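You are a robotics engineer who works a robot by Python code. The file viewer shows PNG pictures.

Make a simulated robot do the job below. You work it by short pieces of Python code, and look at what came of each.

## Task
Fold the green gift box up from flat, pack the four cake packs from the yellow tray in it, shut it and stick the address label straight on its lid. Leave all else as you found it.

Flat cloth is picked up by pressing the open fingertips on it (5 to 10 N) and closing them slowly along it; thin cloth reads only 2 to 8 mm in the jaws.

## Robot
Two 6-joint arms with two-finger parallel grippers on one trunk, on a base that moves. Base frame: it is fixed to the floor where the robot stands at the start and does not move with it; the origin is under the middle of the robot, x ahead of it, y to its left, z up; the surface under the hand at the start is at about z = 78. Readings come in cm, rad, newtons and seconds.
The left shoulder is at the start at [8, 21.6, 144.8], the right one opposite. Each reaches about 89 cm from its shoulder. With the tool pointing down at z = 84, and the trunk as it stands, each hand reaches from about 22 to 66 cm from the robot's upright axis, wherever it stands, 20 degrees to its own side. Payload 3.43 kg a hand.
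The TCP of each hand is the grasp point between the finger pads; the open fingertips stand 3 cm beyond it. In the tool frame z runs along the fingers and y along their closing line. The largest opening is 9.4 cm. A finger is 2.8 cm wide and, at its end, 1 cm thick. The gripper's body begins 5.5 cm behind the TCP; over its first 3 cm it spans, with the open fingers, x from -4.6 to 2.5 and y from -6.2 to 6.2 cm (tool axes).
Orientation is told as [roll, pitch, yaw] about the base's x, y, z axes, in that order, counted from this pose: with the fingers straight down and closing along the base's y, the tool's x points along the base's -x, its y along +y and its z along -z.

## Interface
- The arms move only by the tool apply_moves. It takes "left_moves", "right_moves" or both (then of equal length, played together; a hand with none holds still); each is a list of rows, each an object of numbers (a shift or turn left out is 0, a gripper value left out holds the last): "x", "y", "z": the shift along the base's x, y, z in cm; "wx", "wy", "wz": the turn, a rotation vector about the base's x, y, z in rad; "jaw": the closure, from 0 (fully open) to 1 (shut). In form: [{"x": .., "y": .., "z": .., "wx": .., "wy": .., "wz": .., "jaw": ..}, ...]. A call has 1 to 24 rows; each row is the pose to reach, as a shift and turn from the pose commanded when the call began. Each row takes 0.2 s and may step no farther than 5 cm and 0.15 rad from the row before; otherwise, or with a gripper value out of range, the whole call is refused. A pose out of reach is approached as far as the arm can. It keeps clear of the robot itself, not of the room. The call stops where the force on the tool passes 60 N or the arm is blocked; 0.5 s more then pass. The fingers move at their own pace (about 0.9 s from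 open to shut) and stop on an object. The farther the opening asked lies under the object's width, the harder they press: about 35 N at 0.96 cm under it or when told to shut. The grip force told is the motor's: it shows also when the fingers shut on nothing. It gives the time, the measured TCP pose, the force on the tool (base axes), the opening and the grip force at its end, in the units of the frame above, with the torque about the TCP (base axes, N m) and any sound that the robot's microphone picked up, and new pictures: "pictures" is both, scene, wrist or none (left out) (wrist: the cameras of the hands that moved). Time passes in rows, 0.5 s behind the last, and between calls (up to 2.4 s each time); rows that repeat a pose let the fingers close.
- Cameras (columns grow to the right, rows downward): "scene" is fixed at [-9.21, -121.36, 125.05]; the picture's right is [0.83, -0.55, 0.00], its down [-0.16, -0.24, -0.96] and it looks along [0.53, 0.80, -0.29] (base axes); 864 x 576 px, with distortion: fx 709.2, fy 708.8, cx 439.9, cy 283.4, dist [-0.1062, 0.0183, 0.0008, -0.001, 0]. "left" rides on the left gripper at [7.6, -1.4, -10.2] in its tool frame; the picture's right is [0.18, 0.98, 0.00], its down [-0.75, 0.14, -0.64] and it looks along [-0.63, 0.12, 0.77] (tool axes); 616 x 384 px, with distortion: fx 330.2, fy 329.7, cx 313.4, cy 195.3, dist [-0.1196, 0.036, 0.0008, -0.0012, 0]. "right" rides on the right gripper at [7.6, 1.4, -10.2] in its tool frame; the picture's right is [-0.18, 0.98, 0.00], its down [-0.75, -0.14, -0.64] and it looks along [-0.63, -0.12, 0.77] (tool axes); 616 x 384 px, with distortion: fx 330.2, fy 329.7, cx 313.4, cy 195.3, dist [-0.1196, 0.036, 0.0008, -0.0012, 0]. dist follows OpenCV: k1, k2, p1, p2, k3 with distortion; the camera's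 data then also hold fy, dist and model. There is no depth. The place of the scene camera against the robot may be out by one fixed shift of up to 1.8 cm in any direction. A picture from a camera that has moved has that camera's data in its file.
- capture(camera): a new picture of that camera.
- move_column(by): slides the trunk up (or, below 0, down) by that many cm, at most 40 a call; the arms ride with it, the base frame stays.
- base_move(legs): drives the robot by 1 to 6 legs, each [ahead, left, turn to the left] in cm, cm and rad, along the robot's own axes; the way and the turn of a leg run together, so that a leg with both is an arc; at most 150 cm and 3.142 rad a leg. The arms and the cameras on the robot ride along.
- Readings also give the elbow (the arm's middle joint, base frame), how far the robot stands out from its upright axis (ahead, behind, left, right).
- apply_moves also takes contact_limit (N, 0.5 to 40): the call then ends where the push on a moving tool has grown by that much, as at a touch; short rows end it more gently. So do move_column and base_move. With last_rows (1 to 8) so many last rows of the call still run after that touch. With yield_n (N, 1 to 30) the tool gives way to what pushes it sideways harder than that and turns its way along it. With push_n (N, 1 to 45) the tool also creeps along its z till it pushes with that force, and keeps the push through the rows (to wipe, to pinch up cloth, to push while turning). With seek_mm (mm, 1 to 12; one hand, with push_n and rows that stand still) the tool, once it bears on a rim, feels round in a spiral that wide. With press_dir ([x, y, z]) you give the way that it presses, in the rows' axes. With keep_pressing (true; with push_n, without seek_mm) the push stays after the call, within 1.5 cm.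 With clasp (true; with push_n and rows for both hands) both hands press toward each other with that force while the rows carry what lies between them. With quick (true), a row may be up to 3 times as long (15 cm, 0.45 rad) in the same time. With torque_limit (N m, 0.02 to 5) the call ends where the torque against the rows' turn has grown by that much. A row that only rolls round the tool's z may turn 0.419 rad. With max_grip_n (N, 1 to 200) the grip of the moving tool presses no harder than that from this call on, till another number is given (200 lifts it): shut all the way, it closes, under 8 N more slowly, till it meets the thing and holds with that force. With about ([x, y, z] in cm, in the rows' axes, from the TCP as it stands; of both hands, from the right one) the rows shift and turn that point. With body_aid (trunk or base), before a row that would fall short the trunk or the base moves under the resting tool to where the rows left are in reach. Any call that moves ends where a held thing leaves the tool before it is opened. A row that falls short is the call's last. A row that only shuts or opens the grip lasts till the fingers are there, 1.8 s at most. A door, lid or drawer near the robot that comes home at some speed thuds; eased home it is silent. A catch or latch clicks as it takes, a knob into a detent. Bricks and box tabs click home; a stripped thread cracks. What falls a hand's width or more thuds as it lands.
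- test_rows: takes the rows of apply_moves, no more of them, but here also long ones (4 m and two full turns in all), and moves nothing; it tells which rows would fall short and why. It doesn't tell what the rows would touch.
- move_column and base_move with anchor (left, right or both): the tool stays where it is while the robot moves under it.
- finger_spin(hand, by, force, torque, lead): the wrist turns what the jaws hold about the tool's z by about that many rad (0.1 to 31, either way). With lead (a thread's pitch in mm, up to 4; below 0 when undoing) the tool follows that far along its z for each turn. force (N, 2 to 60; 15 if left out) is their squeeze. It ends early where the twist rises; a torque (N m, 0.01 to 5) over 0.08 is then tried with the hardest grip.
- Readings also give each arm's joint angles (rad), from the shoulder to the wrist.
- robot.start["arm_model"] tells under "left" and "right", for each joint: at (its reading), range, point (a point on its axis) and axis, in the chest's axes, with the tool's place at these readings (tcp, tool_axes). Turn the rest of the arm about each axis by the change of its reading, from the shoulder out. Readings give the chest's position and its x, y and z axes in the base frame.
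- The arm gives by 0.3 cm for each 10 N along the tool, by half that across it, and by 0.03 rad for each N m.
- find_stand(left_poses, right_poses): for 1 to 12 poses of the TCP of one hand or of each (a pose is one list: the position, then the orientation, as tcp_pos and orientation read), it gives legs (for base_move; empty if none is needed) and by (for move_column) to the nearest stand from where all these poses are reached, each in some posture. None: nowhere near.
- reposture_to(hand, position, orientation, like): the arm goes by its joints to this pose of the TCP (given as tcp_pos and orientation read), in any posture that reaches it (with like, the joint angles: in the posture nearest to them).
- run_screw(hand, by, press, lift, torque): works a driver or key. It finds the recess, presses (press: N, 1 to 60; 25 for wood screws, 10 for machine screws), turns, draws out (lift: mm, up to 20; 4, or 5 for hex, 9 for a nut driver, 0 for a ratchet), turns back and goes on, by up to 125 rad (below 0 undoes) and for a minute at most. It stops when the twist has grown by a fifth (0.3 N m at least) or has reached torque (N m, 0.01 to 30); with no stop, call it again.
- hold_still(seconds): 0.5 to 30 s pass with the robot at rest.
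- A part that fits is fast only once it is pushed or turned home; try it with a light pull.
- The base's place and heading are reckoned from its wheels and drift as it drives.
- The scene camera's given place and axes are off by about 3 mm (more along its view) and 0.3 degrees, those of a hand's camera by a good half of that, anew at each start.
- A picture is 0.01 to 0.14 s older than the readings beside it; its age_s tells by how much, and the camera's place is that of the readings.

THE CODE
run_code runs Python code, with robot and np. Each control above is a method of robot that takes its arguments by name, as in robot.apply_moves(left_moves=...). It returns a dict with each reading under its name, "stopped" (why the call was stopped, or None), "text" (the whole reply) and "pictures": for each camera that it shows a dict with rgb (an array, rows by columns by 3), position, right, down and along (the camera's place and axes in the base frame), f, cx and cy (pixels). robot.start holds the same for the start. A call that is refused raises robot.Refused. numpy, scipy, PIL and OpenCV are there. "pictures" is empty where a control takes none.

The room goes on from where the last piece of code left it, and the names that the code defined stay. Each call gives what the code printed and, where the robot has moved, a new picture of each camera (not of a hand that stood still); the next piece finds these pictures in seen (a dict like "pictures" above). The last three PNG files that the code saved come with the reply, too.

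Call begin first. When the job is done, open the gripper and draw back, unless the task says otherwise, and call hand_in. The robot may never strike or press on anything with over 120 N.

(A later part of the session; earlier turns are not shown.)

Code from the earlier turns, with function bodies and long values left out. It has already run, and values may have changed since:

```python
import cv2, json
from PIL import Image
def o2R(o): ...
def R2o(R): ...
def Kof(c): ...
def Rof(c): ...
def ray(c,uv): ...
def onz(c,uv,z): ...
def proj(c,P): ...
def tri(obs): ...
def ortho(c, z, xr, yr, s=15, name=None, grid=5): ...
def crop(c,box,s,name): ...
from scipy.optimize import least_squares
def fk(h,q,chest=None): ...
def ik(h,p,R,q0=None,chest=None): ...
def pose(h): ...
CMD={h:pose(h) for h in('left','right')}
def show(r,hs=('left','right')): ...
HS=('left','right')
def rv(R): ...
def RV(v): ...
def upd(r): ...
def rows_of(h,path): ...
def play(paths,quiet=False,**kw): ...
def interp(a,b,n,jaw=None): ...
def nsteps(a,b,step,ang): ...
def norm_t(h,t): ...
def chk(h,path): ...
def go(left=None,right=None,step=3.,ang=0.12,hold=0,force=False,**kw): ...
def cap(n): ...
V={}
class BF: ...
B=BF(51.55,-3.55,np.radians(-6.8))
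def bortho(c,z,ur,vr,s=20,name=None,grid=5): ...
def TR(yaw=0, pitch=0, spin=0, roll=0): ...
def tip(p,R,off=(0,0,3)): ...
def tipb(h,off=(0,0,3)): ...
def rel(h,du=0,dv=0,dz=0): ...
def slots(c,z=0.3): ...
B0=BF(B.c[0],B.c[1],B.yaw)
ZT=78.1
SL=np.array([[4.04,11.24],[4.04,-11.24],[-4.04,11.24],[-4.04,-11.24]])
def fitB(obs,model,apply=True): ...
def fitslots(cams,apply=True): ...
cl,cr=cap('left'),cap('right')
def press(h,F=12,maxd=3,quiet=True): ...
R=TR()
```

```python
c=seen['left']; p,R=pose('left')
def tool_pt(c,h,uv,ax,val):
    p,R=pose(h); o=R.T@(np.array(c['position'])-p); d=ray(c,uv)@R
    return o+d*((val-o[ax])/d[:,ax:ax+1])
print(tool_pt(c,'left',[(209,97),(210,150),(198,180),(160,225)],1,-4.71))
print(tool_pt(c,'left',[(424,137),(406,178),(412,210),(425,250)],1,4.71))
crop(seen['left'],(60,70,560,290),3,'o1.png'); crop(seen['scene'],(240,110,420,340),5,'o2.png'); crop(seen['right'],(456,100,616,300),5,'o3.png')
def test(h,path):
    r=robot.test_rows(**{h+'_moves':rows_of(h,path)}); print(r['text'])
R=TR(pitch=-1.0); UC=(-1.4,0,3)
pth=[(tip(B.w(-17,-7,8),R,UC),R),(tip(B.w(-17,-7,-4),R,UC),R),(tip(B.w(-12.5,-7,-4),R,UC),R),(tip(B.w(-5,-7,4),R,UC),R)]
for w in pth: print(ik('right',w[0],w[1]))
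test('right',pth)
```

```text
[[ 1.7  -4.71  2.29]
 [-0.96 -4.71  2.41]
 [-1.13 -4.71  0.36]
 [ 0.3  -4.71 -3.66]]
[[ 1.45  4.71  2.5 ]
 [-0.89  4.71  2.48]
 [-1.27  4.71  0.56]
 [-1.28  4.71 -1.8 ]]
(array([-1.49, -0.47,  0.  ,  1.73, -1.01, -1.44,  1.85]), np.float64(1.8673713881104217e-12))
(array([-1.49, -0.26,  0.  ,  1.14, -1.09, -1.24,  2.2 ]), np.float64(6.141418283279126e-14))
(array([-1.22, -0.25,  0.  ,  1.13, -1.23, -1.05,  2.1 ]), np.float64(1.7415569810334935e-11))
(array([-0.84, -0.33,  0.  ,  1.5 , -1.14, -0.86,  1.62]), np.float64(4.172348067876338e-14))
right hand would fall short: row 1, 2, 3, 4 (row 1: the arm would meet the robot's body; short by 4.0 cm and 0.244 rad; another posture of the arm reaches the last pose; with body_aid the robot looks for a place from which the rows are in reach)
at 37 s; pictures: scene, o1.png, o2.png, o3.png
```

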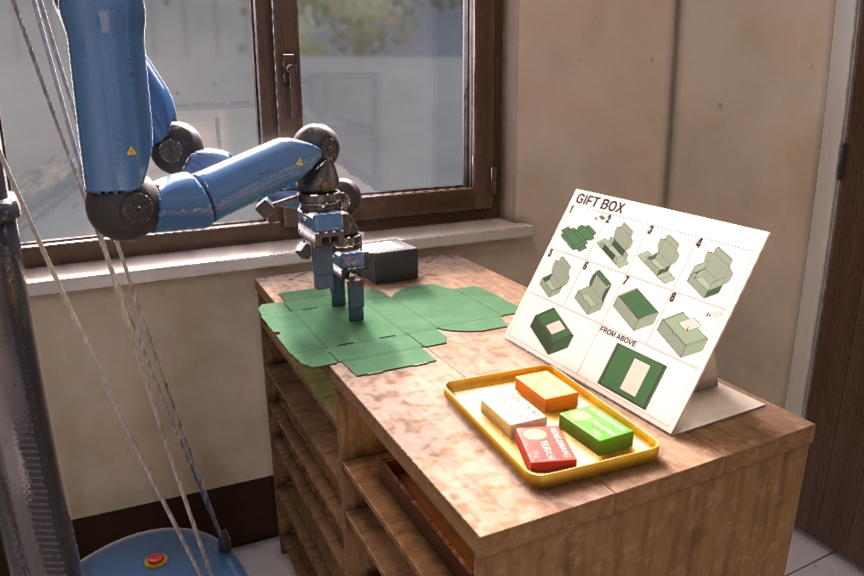

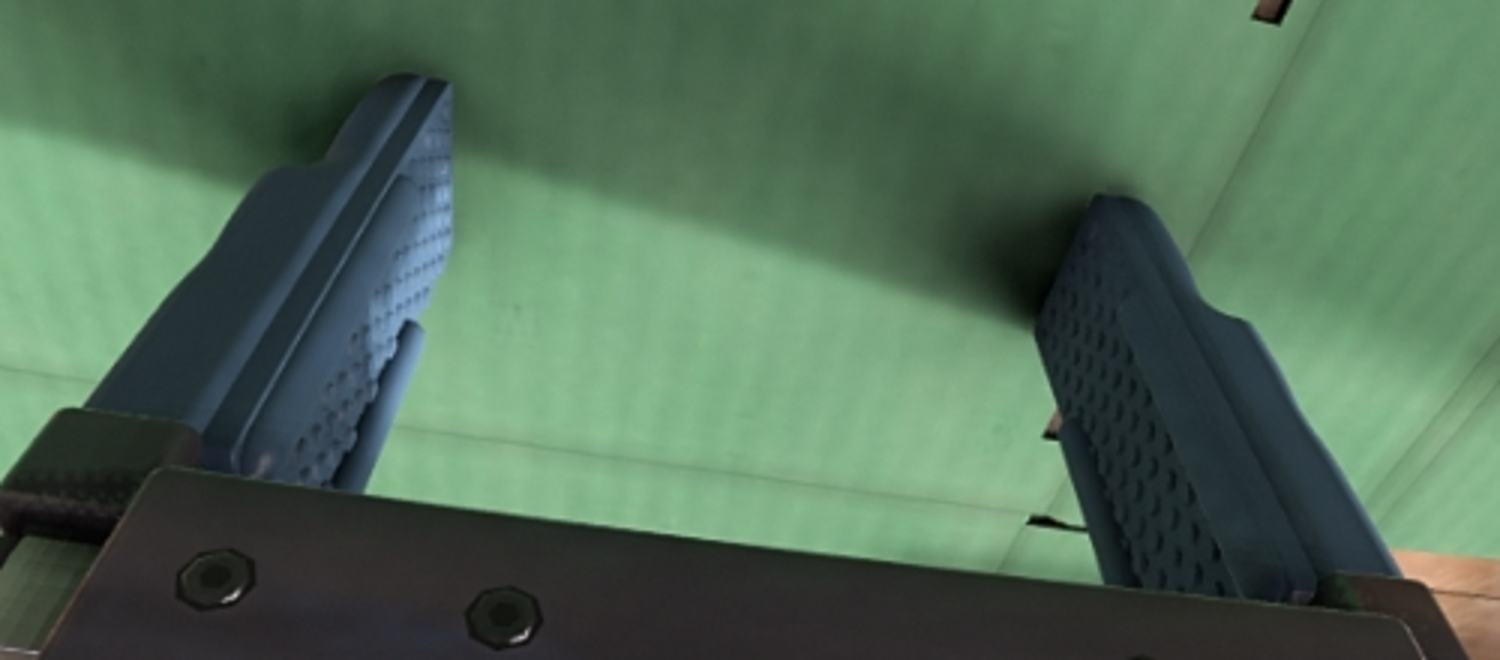

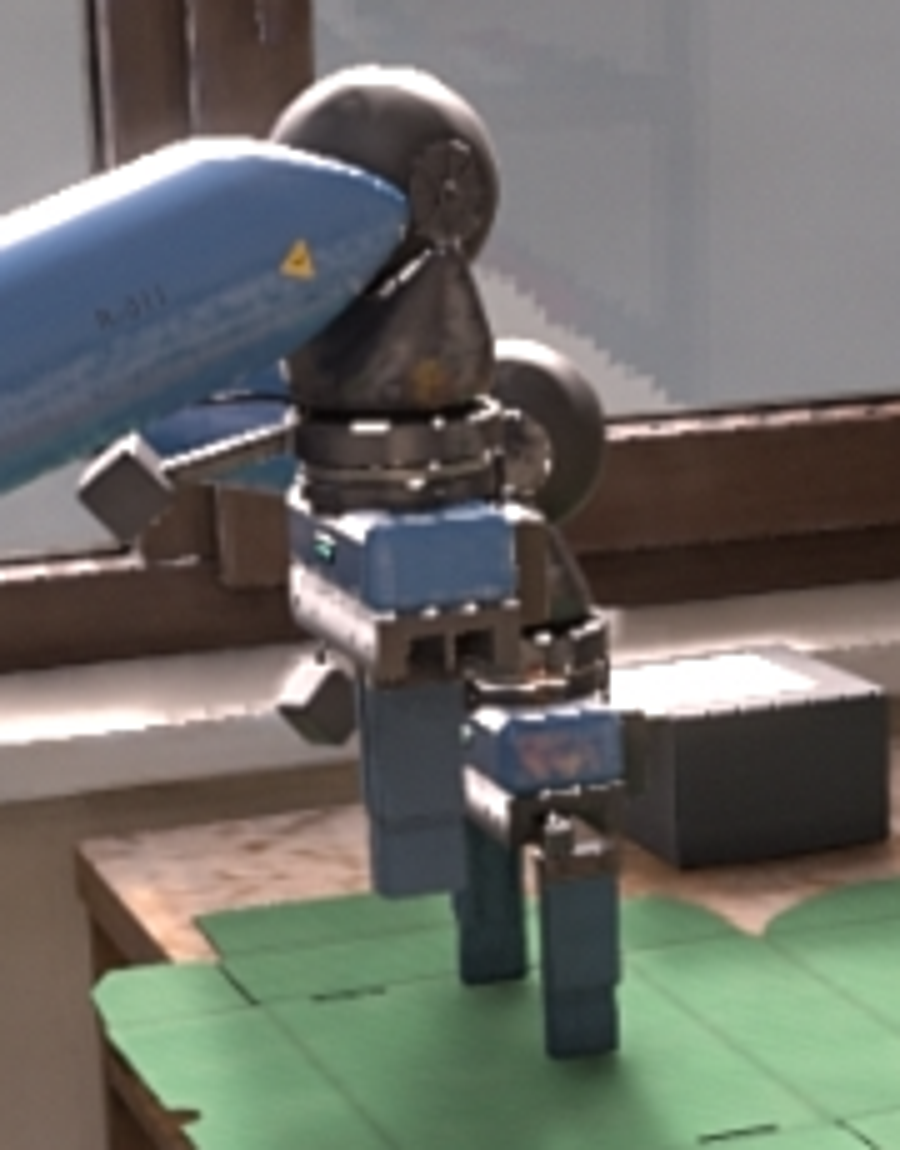

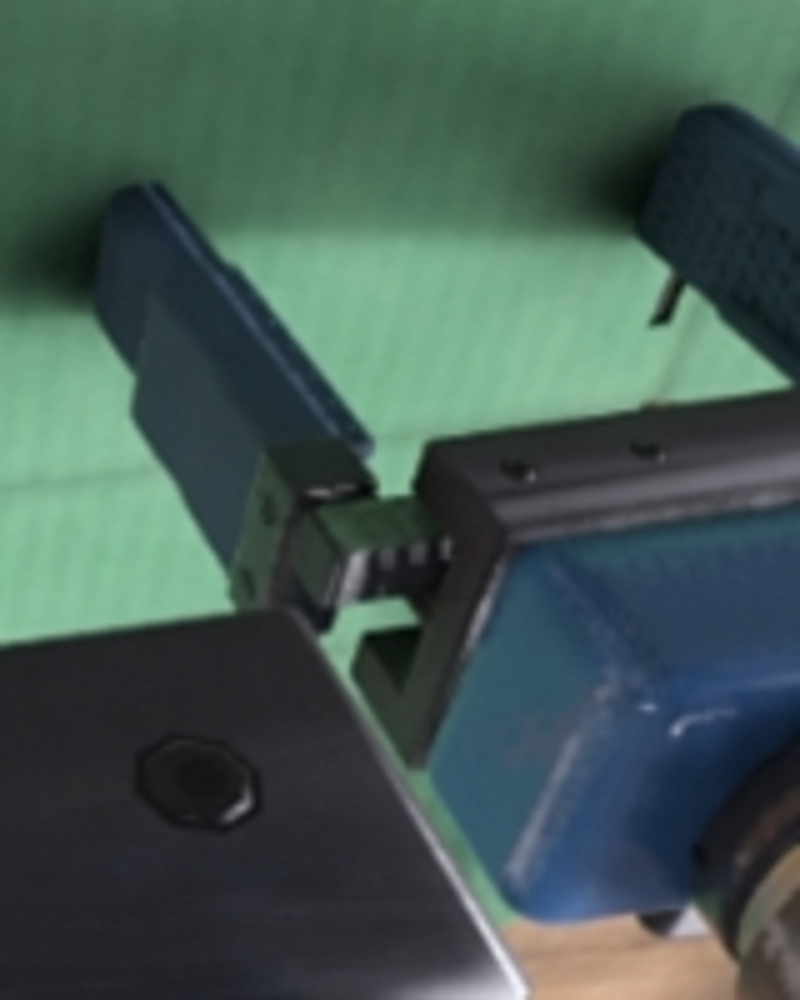

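```python
def corners(R,jaw_open=0.0):
    g=jaw_open/2
    return np.array([[sx*1.4,sy*(g+1.0),3] for sx in(-1,1) for sy in(-1,1)])
for yaw,pt in((0,-0.7),(0.4,-0.9),(0.7,-0.9),(0.9,-1.0),(0.7,-1.1)):
    R=TR(yaw=yaw,pitch=pt)
    pth=[(tip(B.w(-17,-7,8),R,UC),R),(tip(B.w(-17,-7,-4),R,UC),R),(tip(B.w(-12.5,-7,-4),R,UC),R),(tip(B.w(-5,-7,4),R,UC),R)]
    print(yaw,pt,[ik('right',w[0],w[1])[0] for w in pth[1:3]])
    test('right',pth)
```

```text
0 -0.7 [array([-1.23, -0.37,  0.  ,  1.44, -0.8 , -1.06,  1.75]), array([-0.98, -0.33,  0.  ,  1.41, -0.82, -0.91,  1.56])]
right hand would fall short: row 1, 2 (row 1: the arm would meet the robot's body; short by 1.6 cm and 0.07 rad; another posture of the arm reaches the last pose; with body_aid the robot looks for a place from which the rows are in reach)
0.4 -0.9 [array([-1.21, -0.47,  0.  ,  1.35, -1.29, -0.71,  1.91]), array([-0.8 , -0.43,  0.  ,  1.33, -1.41, -0.4 ,  1.73])]
right hand would fall short: row 1, 2 (row 1: the arm would meet the robot's body; short by 1.2 cm and 0.087 rad; another posture of the arm reaches the last pose; with body_aid the robot looks for a place from which the rows are in reach)
0.7 -0.9 [array([-0.51, -0.52,  0.  ,  1.36, -0.82,  0.08,  0.77]), array([-0.25, -0.44,  0.  ,  1.33,  1.49, -0.26, -1.7 ])]
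right hand would fall short: row 2 (row 2: the arm can't take that pose from this posture; short by 2.0 cm and 0.0 rad; another posture of the arm reaches the last pose; with body_aid the robot looks for a place from which the rows are in reach)
0.9 -1.0 [array([ 0.11, -0.46,  0.  ,  1.25, -1.59,  0.71,  1.  ]), array([ 0.11, -0.37,  0.  ,  1.2 ,  1.49, -0.72, -2.06])]
every row is in reach
0.7 -1.1 [array([-0.46, -0.46,  0.  ,  1.13, -0.25,  0.44,  0.17]), array([-0.16, -0.38,  0.  ,  1.1 , -0.87,  0.5 ,  0.61])]
every row is in reach
at 37 s; pictures: scene
```

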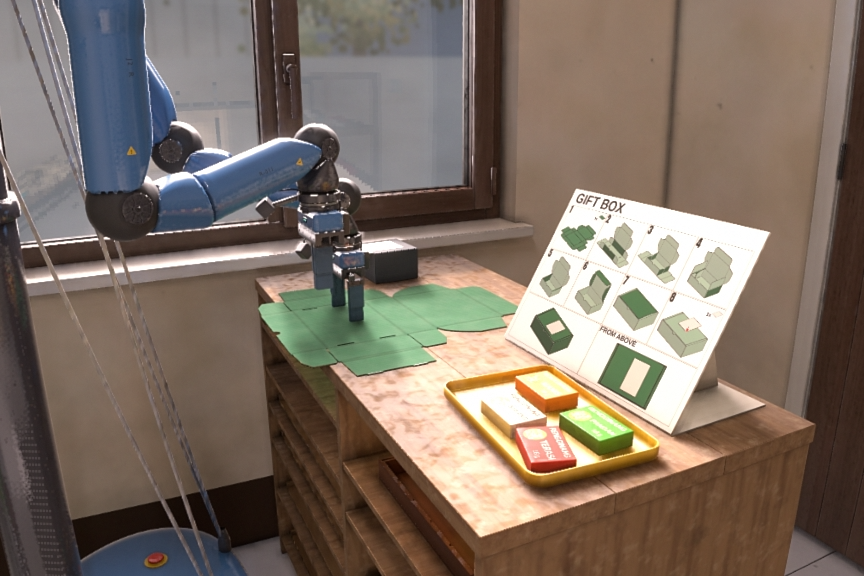

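```python
RF=TR(pitch=-0.58)
def fw(phi,r=5.2,v=-7,R=None):
    R=RF if R is None else R
    a=np.radians(phi)
    return (tip(B.w(-7.65-r*np.cos(a),v,0.1+r*np.sin(a)),R,UC),R)
pth=[(tip(B.w(-15.3,-7,5),RF,UC),RF),(tip(B.w(-15.3,-7,-3),RF,UC),RF),fw(-33,5.8)]+[fw(a) for a in range(-15,130,15)]
test('right',pth); print(chk('right',pth))
```

```text
every row is in reach
(np.float64(7.170366732593688e-11), array([[-1.01, -0.46,  0.  ,  1.88, -0.56, -1.2 ,  1.28],
       [-1.01, -0.38,  0.  ,  1.55, -0.63, -1.  ,  1.43],
       [-0.88, -0.35,  0.  ,  1.53, -0.61, -0.94,  1.31],
       [-0.89, -0.37,  0.  ,  1.61, -0.59, -0.99,  1.28],
       [-0.9 , -0.39,  0.  ,  1.67, -0.58, -1.03,  1.26],
       [-0.89, -0.4 ,  0.  ,  1.72, -0.56, -1.06,  1.22],
       [-0.87, -0.41,  0.  ,  1.76, -0.54, -1.08,  1.18],
       [-0.83, -0.4 ,  0.  ,  1.8 , -0.53, -1.09,  1.12],
       [-0.79, -0.39,  0.  ,  1.82, -0.51, -1.1 ,  1.07],
       [-0.74, -0.37,  0.  ,  1.82, -0.49, -1.1 ,  1.01],
       [-0.7 , -0.35,  0.  ,  1.81, -0.47, -1.09,  0.96],
       [-0.65, -0.32,  0.  ,  1.79, -0.45, -1.07,  0.91],
       [-0.62, -0.3 ,  0.  ,  1.75, -0.44, -1.04,  0.88]]))
at 37 s; pictures: scene
```

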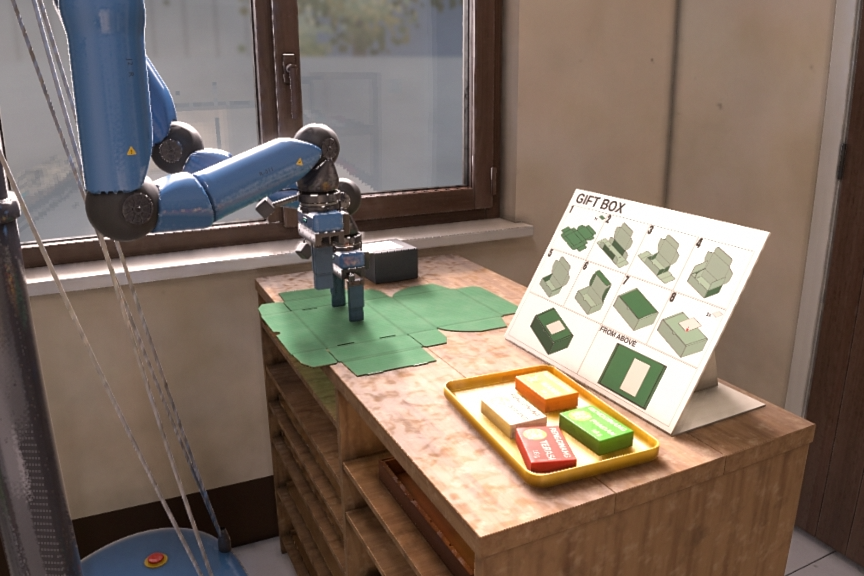

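```python
def seq(h,ws,step=2.,ang=0.12,hold=0,**kw):
    path=[];cur=CMD[h]
    for w in ws:
        w=norm_t(h,w)
        path+=interp(cur,w,nsteps(cur,w,step,ang),w[2]); cur=w
    path+=[cur]*hold
    e,qs=chk(h,path)
    if e>0.3: raise RuntimeError('unreachable %s %.2f'%(h,e))
    return play({h:path},**kw)
seq('right',pth[:3],quiet=True)
for a in(-15,0,15,30,45):
    r=seq('right',[fw(a)],step=0.6,hold=4,quiet=True)
    print(a,r['stopped'],r['right_contact_force'],r['left_contact_force'],tipb('right',UC))
```

```text
-15 None [-1.3, 0.5, -0.4] [0.0, 1.1, 9.2] [-13.08  -6.8   -1.36]
0 None [-2.3, 0.0, -2.1] [0.6, 0.1, 9.4] [-13.23  -6.78  -0.13]
15 None [-3.3, -0.1, -3.8] [1.8, -1.0, 9.2] [-13.02  -6.92   1.23]
30 None [-3.4, -1.5, -3.8] [0.9, 0.0, 10.9] [-12.54  -6.94   2.53]
45 None [-3.8, -1.0, -2.5] [1.7, -1.1, 10.6] [-11.75  -6.89   3.59]
at 48 s; pictures: scene, right
```

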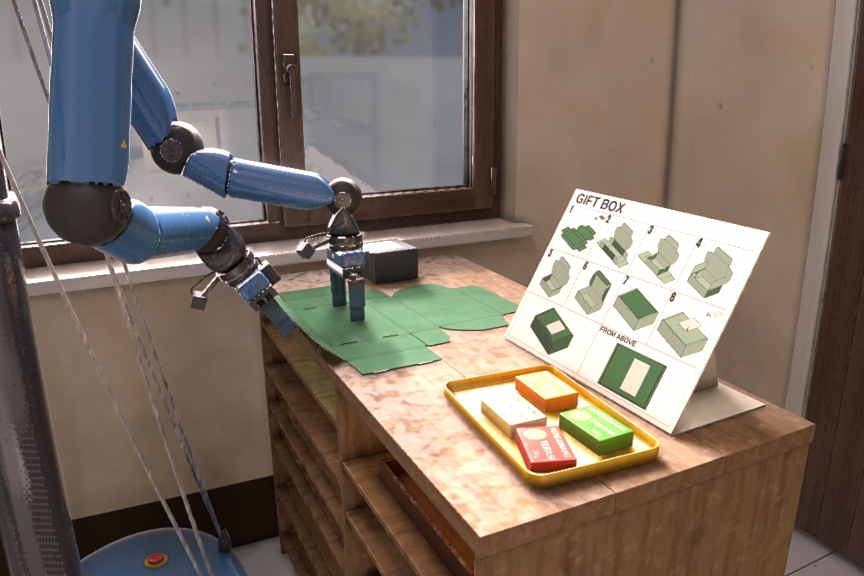

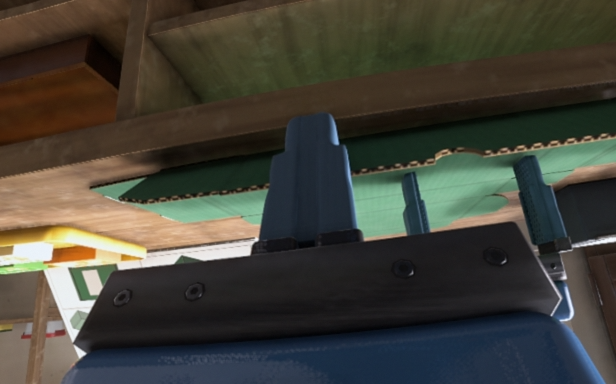

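```python
cl=cap('left'); Image.fromarray(cl['rgb']).save('o2.png')
crop(seen['scene'],(240,230,540,400),4,'o1.png')
```

```text
at 48 s; pictures: o2.png, o1.png
```

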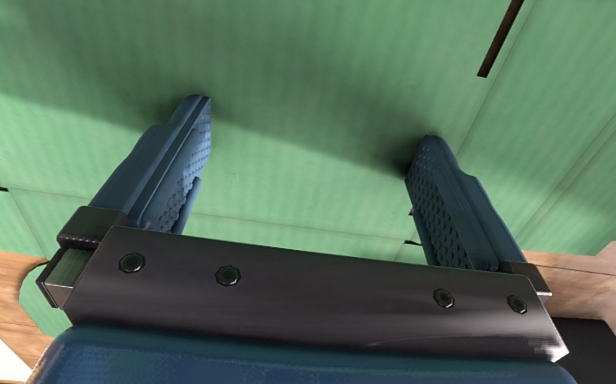

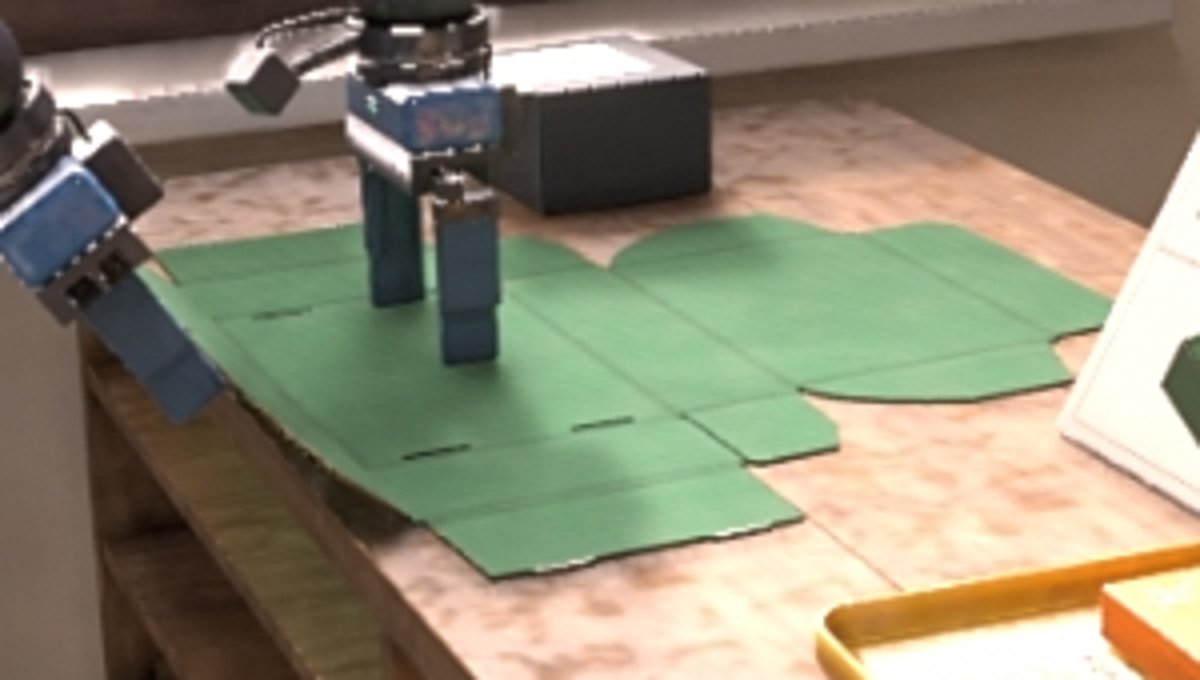

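```python
TH=0.075  # mid plane height
ANG=dict(F=0,Bk=0,eFL=0,eFR=0,eBL=0,eBR=0,oL=0,oR=0,sL=0,sR=0,iL=0,iR=0,lid=0,dL=0,dR=0,tuck=0)
def Hm(p,ax,deg):
    M=np.eye(4);M[:3,:3]=RV(np.array(ax,float)*np.radians(deg));p=np.array(p,float);M[:3,3]=p-M[:3,:3]@p;return M
def frames(A=None):
    A=ANG if A is None else {**ANG,**A}
    T={'bot':np.eye(4)};T['bot'][2,3]=TH
    T['F']=T['bot']@Hm((-7.65,0,0),(0,1,0),A['F']);T['Bk']=T['bot']@Hm((7.65,0,0),(0,-1,0),A['Bk'])
    T['lid']=T['Bk']@Hm((14.15,0,0),(0,-1,0),A['lid']);T['tuck']=T['lid']@Hm((29.2,0,0),(0,-1,0),A['tuck'])
    for n,s in(('L',1),('R',-1)):
        T['eF'+n]=T['F']@Hm((0,s*11.6,0),(s,0,0),A['eF'+n]);T['eB'+n]=T['Bk']@Hm((0,s*11.6,0),(s,0,0),A['eB'+n])
        T['o'+n]=T['bot']@Hm((0,s*11.85,0),(s,0,0),A['o'+n]);T['s'+n]=T['o'+n]@Hm((0,s*18.4,0),(s,0,0),A['s'+n]);T['i'+n]=T['s'+n]@Hm((0,s*19.05,0),(s,0,0),A['i'+n])
        T['d'+n]=T['lid']@Hm((0,s*10.85,0),(s,0,0),A['d'+n])
    return T
PG={'bot':[(-7.65,-11.85),(7.65,-11.85),(7.65,11.85),(-7.65,11.85)],
 'F':[(-7.65,-11.6),(-14.15,-11.6),(-14.15,-1),(-13.15,0),(-14.15,1),(-14.15,11.6),(-7.65,11.6)],
 'Bk':[(7.65,-11.6),(14.15,-11.6),(14.15,11.6),(7.65,11.6)],
 'lid':[(14.15,-10.85),(29.2,-10.85),(29.2,10.85),(14.15,10.85)],
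 'tuck':[(29.2,-10.35),(33.3,-10.35),(34.6,-9.8),(35.1,-8.6),(35.1,8.6),(34.6,9.8),(33.3,10.35),(29.2,10.35)]}
for n,s in(('L',1),('R',-1)):
    for k,f in(('eF',-1),('eB',1)):
        PG[k+n]=[(f*a,s*b) for a,b in((7.95,11.6),(7.95,18.5),(8.3,18.85),(12.4,18.85),(13.6,16.4),(13.95,11.6))]
    PG['o'+n]=[(-7.7,s*11.85),(-7.7,s*18.4),(7.7,s*18.4),(7.7,s*11.85)]
    PG['s'+n]=[(-7.35,s*18.4),(-7.35,s*19.05),(7.35,s*19.05),(7.35,s*18.4)]
    PG['i'+n]=[(a,s*b) for a,b in((-7.35,19.05),(-7.1,25.4),(-5.5,25.4),(-5.4,25.7),(-2.7,25.7),(-2.6,25.4),(2.6,25.4),(2.7,25.7),(5.4,25.7),(5.5,25.4),(7.1,25.4),(7.35,19.05))]
    PG['d'+n]=[(a,s*b) for a,b in((14.4,10.85),(14.7,11.9),(15.6,13.1),(17.8,14.8),(20.8,16.35),(26.6,16.35),(28.5,10.85))]
def mp(k,pts,A=None,T=None):
    T=frames(A) if T is None else T
    pts=np.array(pts,float).reshape(-1,len(pts[0]) if hasattr(pts[0],'__len__') else len(pts))
    if pts.shape[1]==2: pts=np.c_[pts,np.zeros(len(pts))]
    return pts@T[k][:3,:3].T+T[k][:3,3]
def b2w(P): return (np.array(P,float)+[0,0,ZT])@B.R.T+B.c
def overlay(c,name,A=None,box=None,s=2,keys=None,col=(255,0,0)):
    im=c['rgb']; box=(0,0,im.shape[1],im.shape[0]) if box is None else box
    x0,y0,x1,y1=box
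    im=cv2.resize(np.ascontiguousarray(im[y0:y1,x0:x1]),None,fx=s,fy=s,interpolation=cv2.INTER_CUBIC)
    T=frames(A)
    for k in (keys or PG):
        P=mp(k,PG[k]+[PG[k][0]],T=T)
        for a,b in zip(P[:-1],P[1:]):
            n=max(2,int(np.linalg.norm(a-b)*2.5))
            uv=(proj(c,b2w(np.linspace(a,b,n)))-[x0,y0]+0.5)*s-0.5
            for q in uv:
                if -50<q[0]<5000 and -50<q[1]<5000: cv2.circle(im,(int(round(q[0])),int(round(q[1]))),1,col,-1)
    Image.fromarray(im).save(name)
r=seq('right',[fw(20),fw(0,8)],step=1,quiet=True)
go(left=(rel('left',dz=-0.35),),hold=2)
seq('right',[(tip(B.w(-14,-12,9),TR(pitch=-0.2),UC),TR(pitch=-0.2))],quiet=True)
cl,cr=cap('left'),cap('right')
overlay(cr,'o1.png',dict(F=25))
```

```text
t 50.6 stopped: None
  left [49.97  1.44 81.3 ] o [0.0, -0.002, -0.113] F [-0.3  0.5 16.5] M [0.08 0.12 0.08] op 9.36 g 0.0 q [-0.44  0.36  0.    0.99  0.   -1.35  0.33]
  >> left joints allow a turn about the tool's z of: [3.316, -2.618]
at 53 s; pictures: scene, right, o1.png
```

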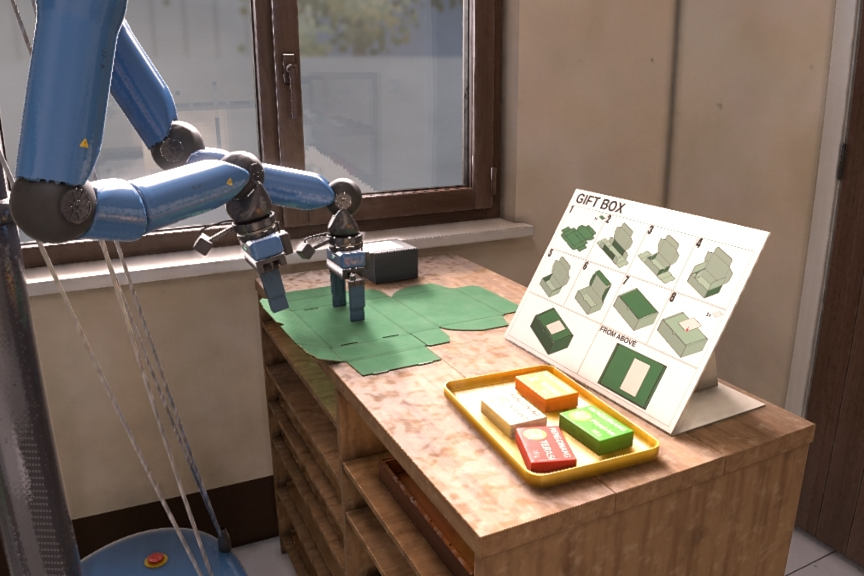

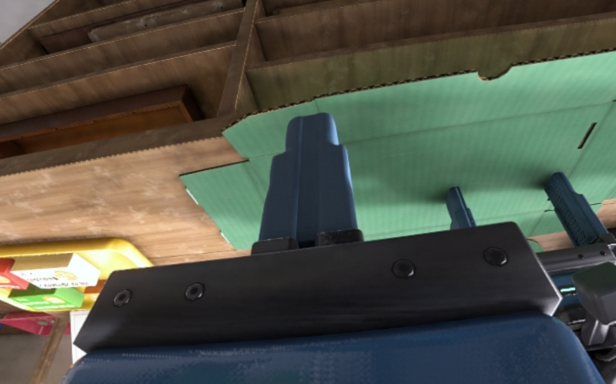

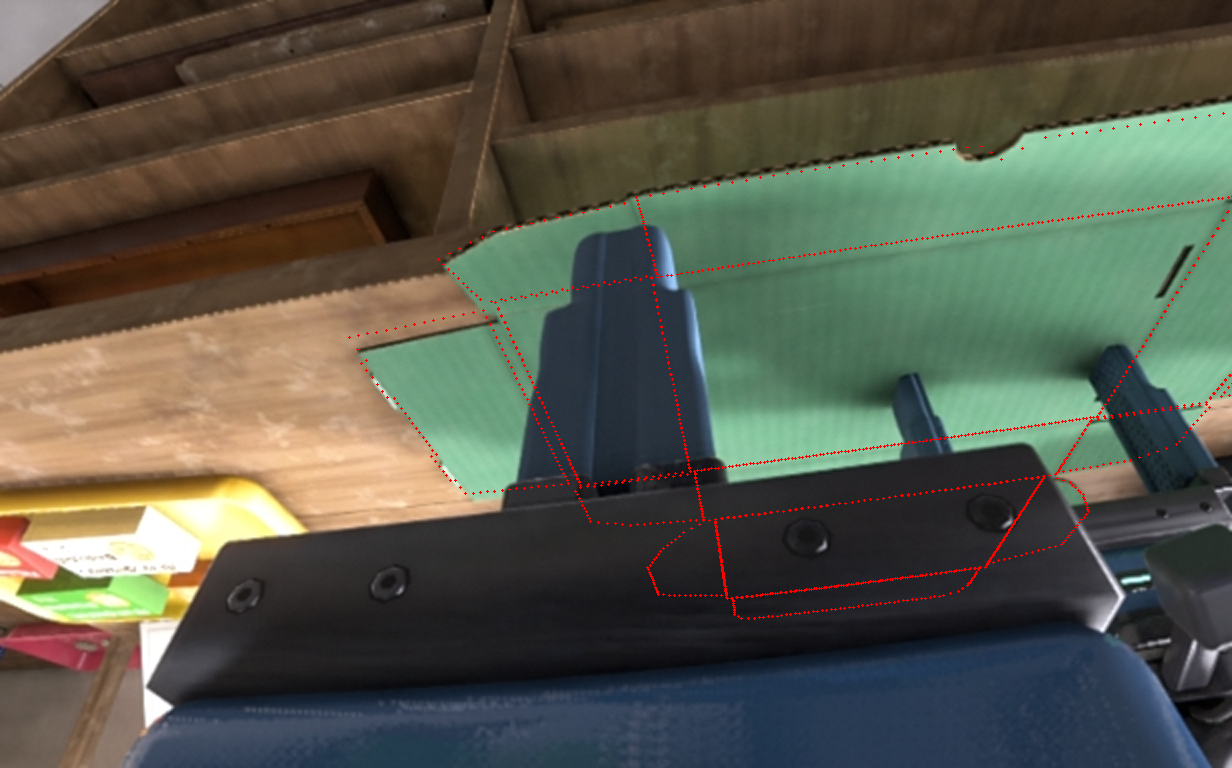

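```python
def fit(obs,free=(),pose_free=True,apply=True,verbose=True):
    b0=(B.c[0],B.c[1],B.yaw)
    def f(x):
        if pose_free: B.set(b0[0]+x[0],b0[1]+x[1],b0[2]+x[2]/50)
        T=frames(dict(zip(free,x[3:])))
        res=[proj(c,b2w(mp(k,[pt],T=T)))[0]-np.array(px) for c,k,pt,px in obs]
        return np.r_[np.concatenate(res),x[:3]*0.05]
    r=least_squares(f,np.r_[0,0,0,[ANG[k] for k in free]].astype(float),diff_step=None,loss='soft_l1',f_scale=2)
    res=f(r.x)[:-3].reshape(-1,2)
    out=dict(zip(free,r.x[3:].round(1)))
    if verbose: print('dpose',r.x[:2],round(np.degrees(r.x[2]/50),2),{k:float(v) for k,v in out.items()},'res',np.linalg.norm(res,axis=1).round(1),'B0',B0.b(B.w(0,0,0))[:2],round(np.degrees(B.yaw-B0.yaw),2))
    if apply: ANG.update(out)
    else: B.set(*b0)
    return out
def h2(x,y,s=2,o=(0,0)): return ((x+.5)/s-.5+o[0],(y+.5)/s-.5+o[1])
ANG['F']=25
fit([(cr,'iR',(-7.1,-25.4),h2(359,350)),(cr,'F',(-14.15,-11.6),h2(637,196)),(cr,'F',(-14.15,-1),h2(955,143)),(cr,'F',(-14.15,1),h2(1023,132)),(cr,'bot',(-4.04,11.24),h2(1175,271)),(cr,'eFR',(-12.4,-18.85),h2(445,263)),
 (cl,'bot',(-2.5,11.24),(482,76)),(cl,'bot',(7.8,11.6),(405,242)),(cl,'bot',(7.8,-11.6),(7,189))],['F'])
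overlay(seen['scene'],'o1.png',box=(240,230,540,400),s=4)
```

```text
dpose [ 0.48 -0.04] 0.98 {'F': 18.5} res [1.2 3.1 4.7 2.  1.1 1.6 2.9 0.8 2.5] B0 [-3.92  0.05] 0.93
at 53 s; pictures: o1.png
```

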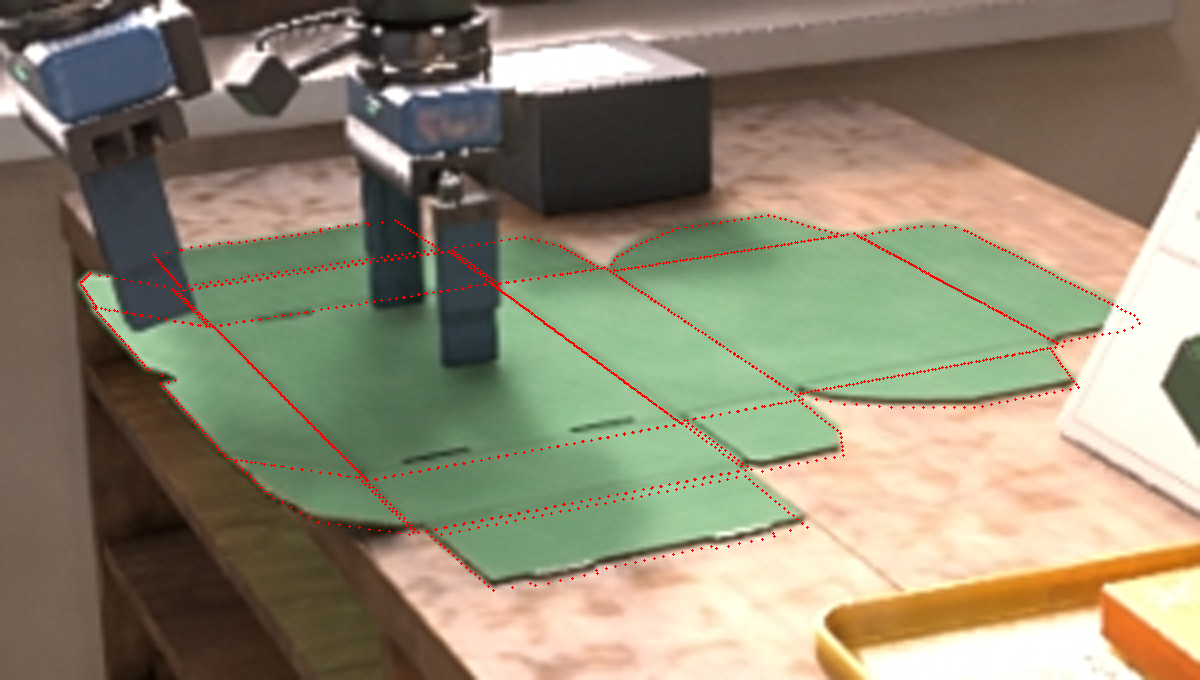

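```python
RF=TR(pitch=-0.58)
seq('right',[(tip(B.w(-16.5,-4,6),RF,UC),RF),fw(-5,8,-4),fw(0,5.4,-4)],quiet=True)
def fwv(a): return fw(a,5.2,-4 if a<60 else -4-(a-60)/45*2)
for a0,a1 in((0,30),(30,60),(60,90),(90,105)):
    r=seq('right',[fwv(a) for a in np.linspace(a0,a1,4)[1:]],step=0.6,hold=4,quiet=True)
    print(a1,r['stopped'],r['right_contact_force'],r['left_contact_force'],tipb('right',UC))
cs=cap('scene'); crop(cs,(240,230,540,400),4,'o2.png')
seq('right',[fwv(90),fwv(70),fwv(55),(tip(B.w(-12,-14,11),TR(pitch=-0.1),UC),TR(pitch=-0.1))],quiet=True)
cl,cr=cap('left'),cap('right')
overlay(cr,'o1.png',dict(F=75))
```

```text
!! short right [-3.55  0.2   5.99] [ 0.    0.01 -0.  ]
30 None [-0.4, -0.8, 0.7] [1.8, 2.3, 15.6] [-12.15  -3.91   2.57]
60 None [-1.2, 0.0, -0.4] [1.0, 1.5, 15.4] [-10.22  -3.86   4.54]
90 None [-0.1, -0.2, 0.3] [1.5, 1.0, 16.0] [-7.61 -5.31  5.28]
105 None [1.0, -0.6, -1.1] [2.0, 1.5, 15.8] [-6.11 -6.    5.02]
at 67 s; pictures: scene, right, o2.png, o1.png
```

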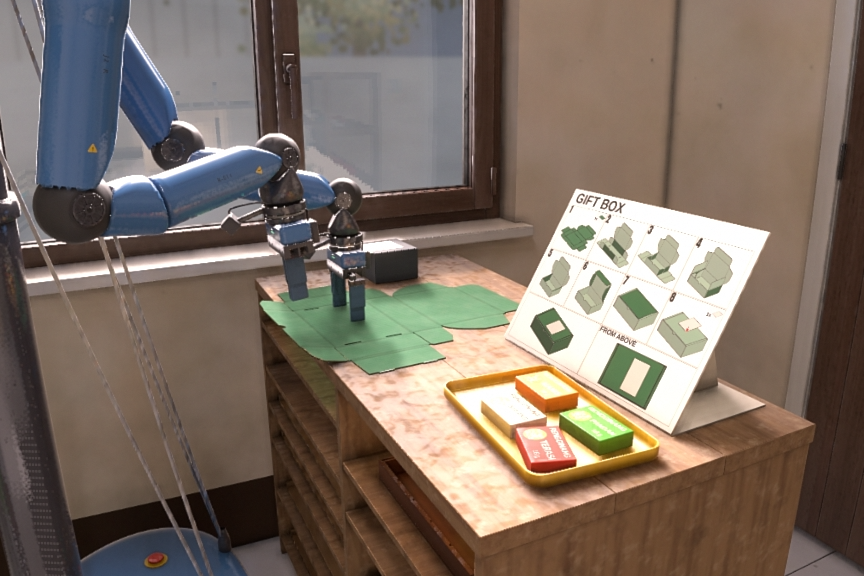

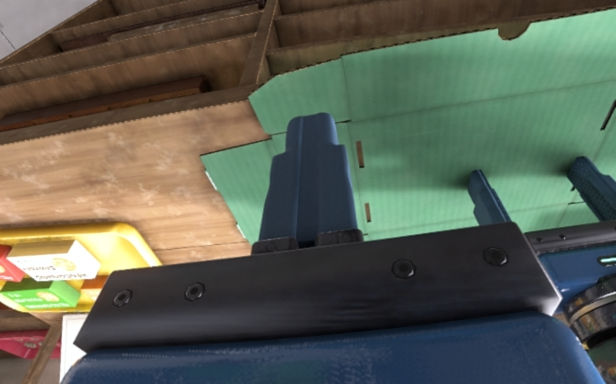

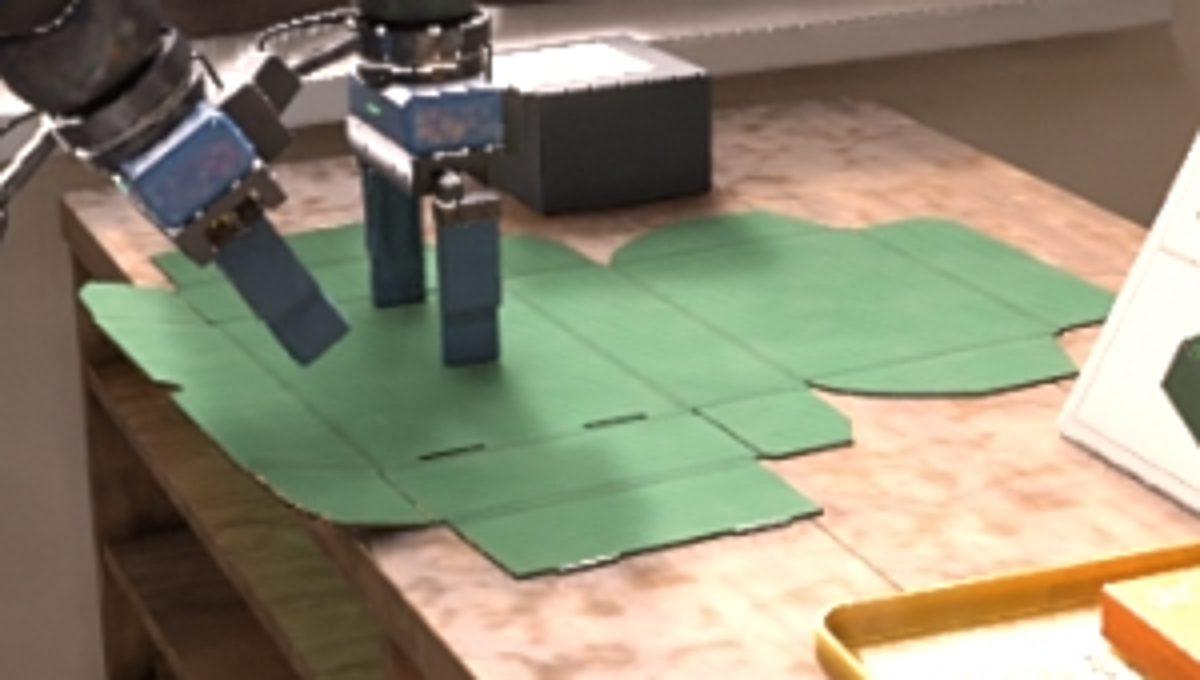

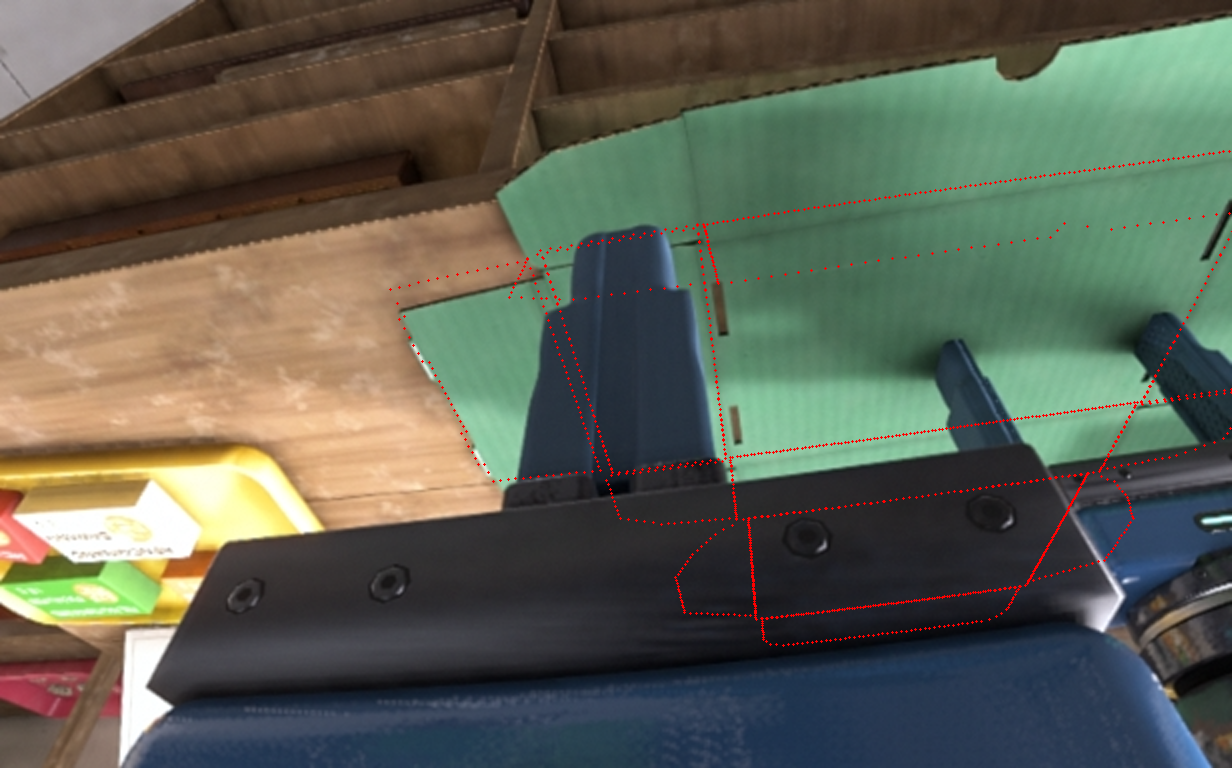

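```python
def pretest(paths):
    idx=None;kw={}
    for h,p in paths.items():
        n=len(p); idx=sorted(set(np.linspace(0,n-1,min(n,24)).round().astype(int)))
        kw[h+'_moves']=rows_of(h,[p[i] for i in idx])
    t=robot.test_rows(**kw)['text']
    if 'short' in t: raise RuntimeError(t)
_play=play
def play(paths,quiet=False,check=True,**kw):
    if check: pretest(paths)
    r=_play(paths,quiet=quiet,**kw)
    if quiet:
        known=('time_s','left_','right_','trunk travel','robot x','stands out','chest ','left joints allow','right joints allow')
        for l in r['text'].split('\n'):
            if l.strip() and not l.startswith(known) and 'as much as was asked' not in l: print('  >>',l)
    if not r['stopped'] and not kw.get('push_n') and not kw.get('yield_n'):
        for h in paths:
            if np.linalg.norm(pose(h)[0]-paths[h][-1][0])>1.5: raise RuntimeError('fell short')
    return r
ANG['F']=12
fit([(cr,'iR',(-7.1,-25.4),h2(401,311)),(cr,'F',(-14.15,-11.6),h2(682,113)),(cr,'F',(-14.15,-1),h2(996,59)),(cr,'F',(-14.15,1),h2(1062,46)),(cr,'bot',(-4.04,-11.24),h2(720,308)),(cr,'bot',(4.04,-11.24),h2(736,424)),(cr,'bot',(-2.5,11.24),h2(1205,259)),(cr,'eFR',(-12.4,-18.85),h2(497,194)),(cr,'bot',(-7.8,-11.6),h2(699,242))],['F'])
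overlay(cl,'o1.png')
```

```text
dpose [ 0.65 -0.01] 1.51 {'F': 13.3} res [1.  0.2 2.  1.4 0.8 0.6 0.2 1.3 1.4] B0 [-3.27  0.12] 2.43
at 67 s; pictures: o1.png
```

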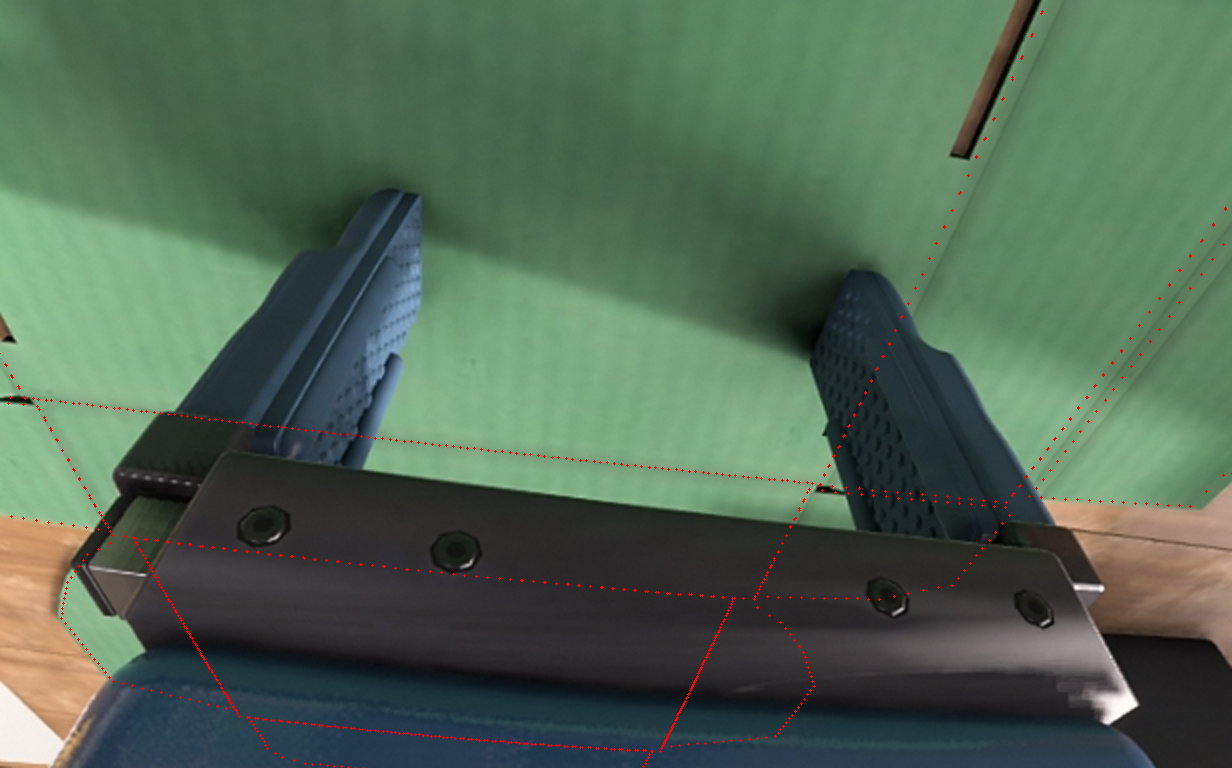

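```python
R=TR()
go(right=(tip(B.w(-14,-20,11),TR(pitch=-0.3),UC),TR(pitch=-0.3)),quiet=True)
go(left=(rel('left',dz=2),),quiet=True)
go(left=(tip(B.w(4.3,-1,1.2),R),R),quiet=True)
press('left',26)
RF=TR(pitch=-0.52)
seq('right',[(tip(B.w(-15.3,-8,6),RF,UC),RF),(tip(B.w(-15.3,-8,-0.7),RF,UC),RF),fw(-8,5.7,-8)],quiet=True)
def fwv(a): return fw(a,5.2,-8+min(a,60)/60*3)
for a0,a1 in((0,30),(30,60)):
    r=seq('right',[fwv(a) for a in np.linspace(a0,a1,4)],step=0.6,hold=4,quiet=True)
    print(a1,r['stopped'],r['right_contact_force'],r['left_contact_force'],tipb('right',UC))
```

```text
touch left [ 4.18 -1.11  0.22]
F [-5.2, 4.0, 22.0]
30 None [-3.3, -0.5, -2.0] [-3.7, 4.0, 19.1] [-12.31  -6.34   2.62]
60 None [-4.1, -1.5, -3.1] [-1.6, 2.8, 18.4] [-10.36  -5.     4.4 ]
at 80 s; pictures: scene, right, left
```

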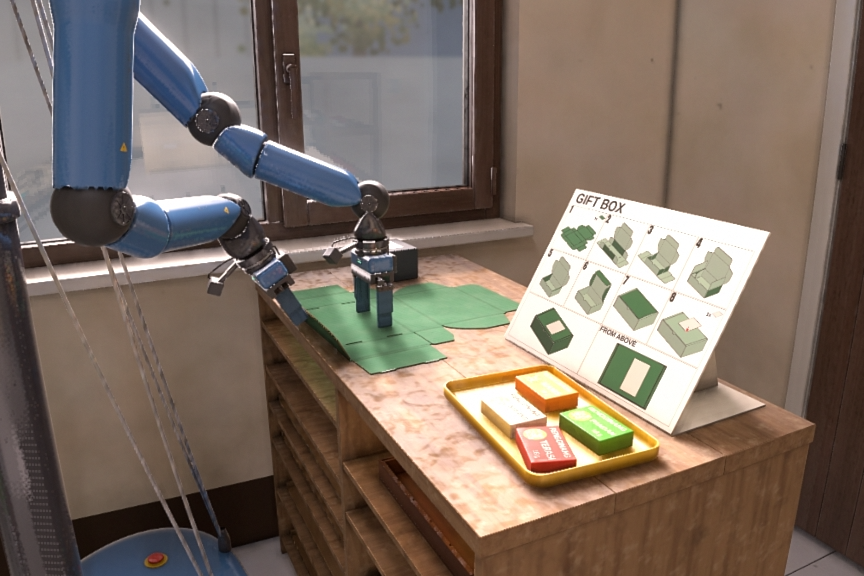

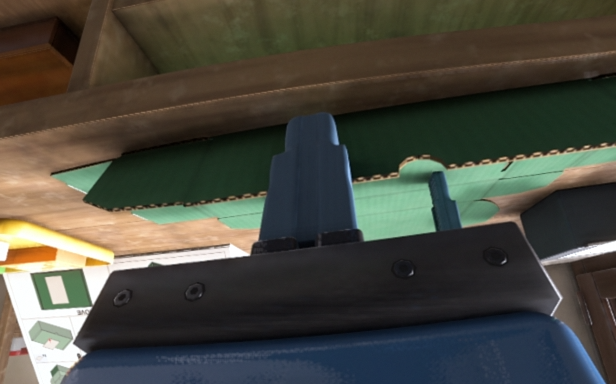

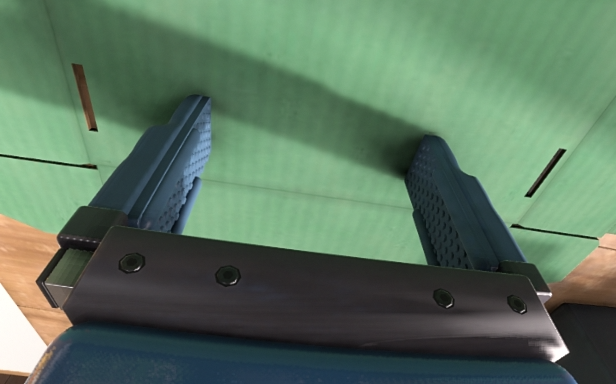

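```python
for a0,a1 in((60,90),(90,110)):
    r=seq('right',[fwv(a) for a in np.linspace(a0,a1,4)],step=0.6,hold=4,quiet=True)
    print(a1,r['stopped'],r['right_contact_force'],r['left_contact_force'],tipb('right',UC))
cs=cap('scene'); overlay(cs,'o2.png',dict(F=110),box=(240,230,540,400),s=4)
RL=TR(pitch=-0.1)
seq('right',[fwv(90),fwv(70),fwv(55),(tip(B.w(-12,-7,10),RF,UC),RF),(tip(B.w(-7,-20,11),RL,UC),RL)],quiet=True)
cl,cr=cap('left'),cap('right')
overlay(cr,'o1.png',dict(F=80))
```

```text
90 None [-4.7, -0.4, 0.6] [-0.9, 2.1, 17.2] [-7.74 -4.83  5.35]
110 None [-3.7, 0.7, 2.6] [-0.8, 1.9, 18.2] [-5.91 -4.81  5.1 ]
at 88 s; pictures: scene, right, o2.png, o1.png
```

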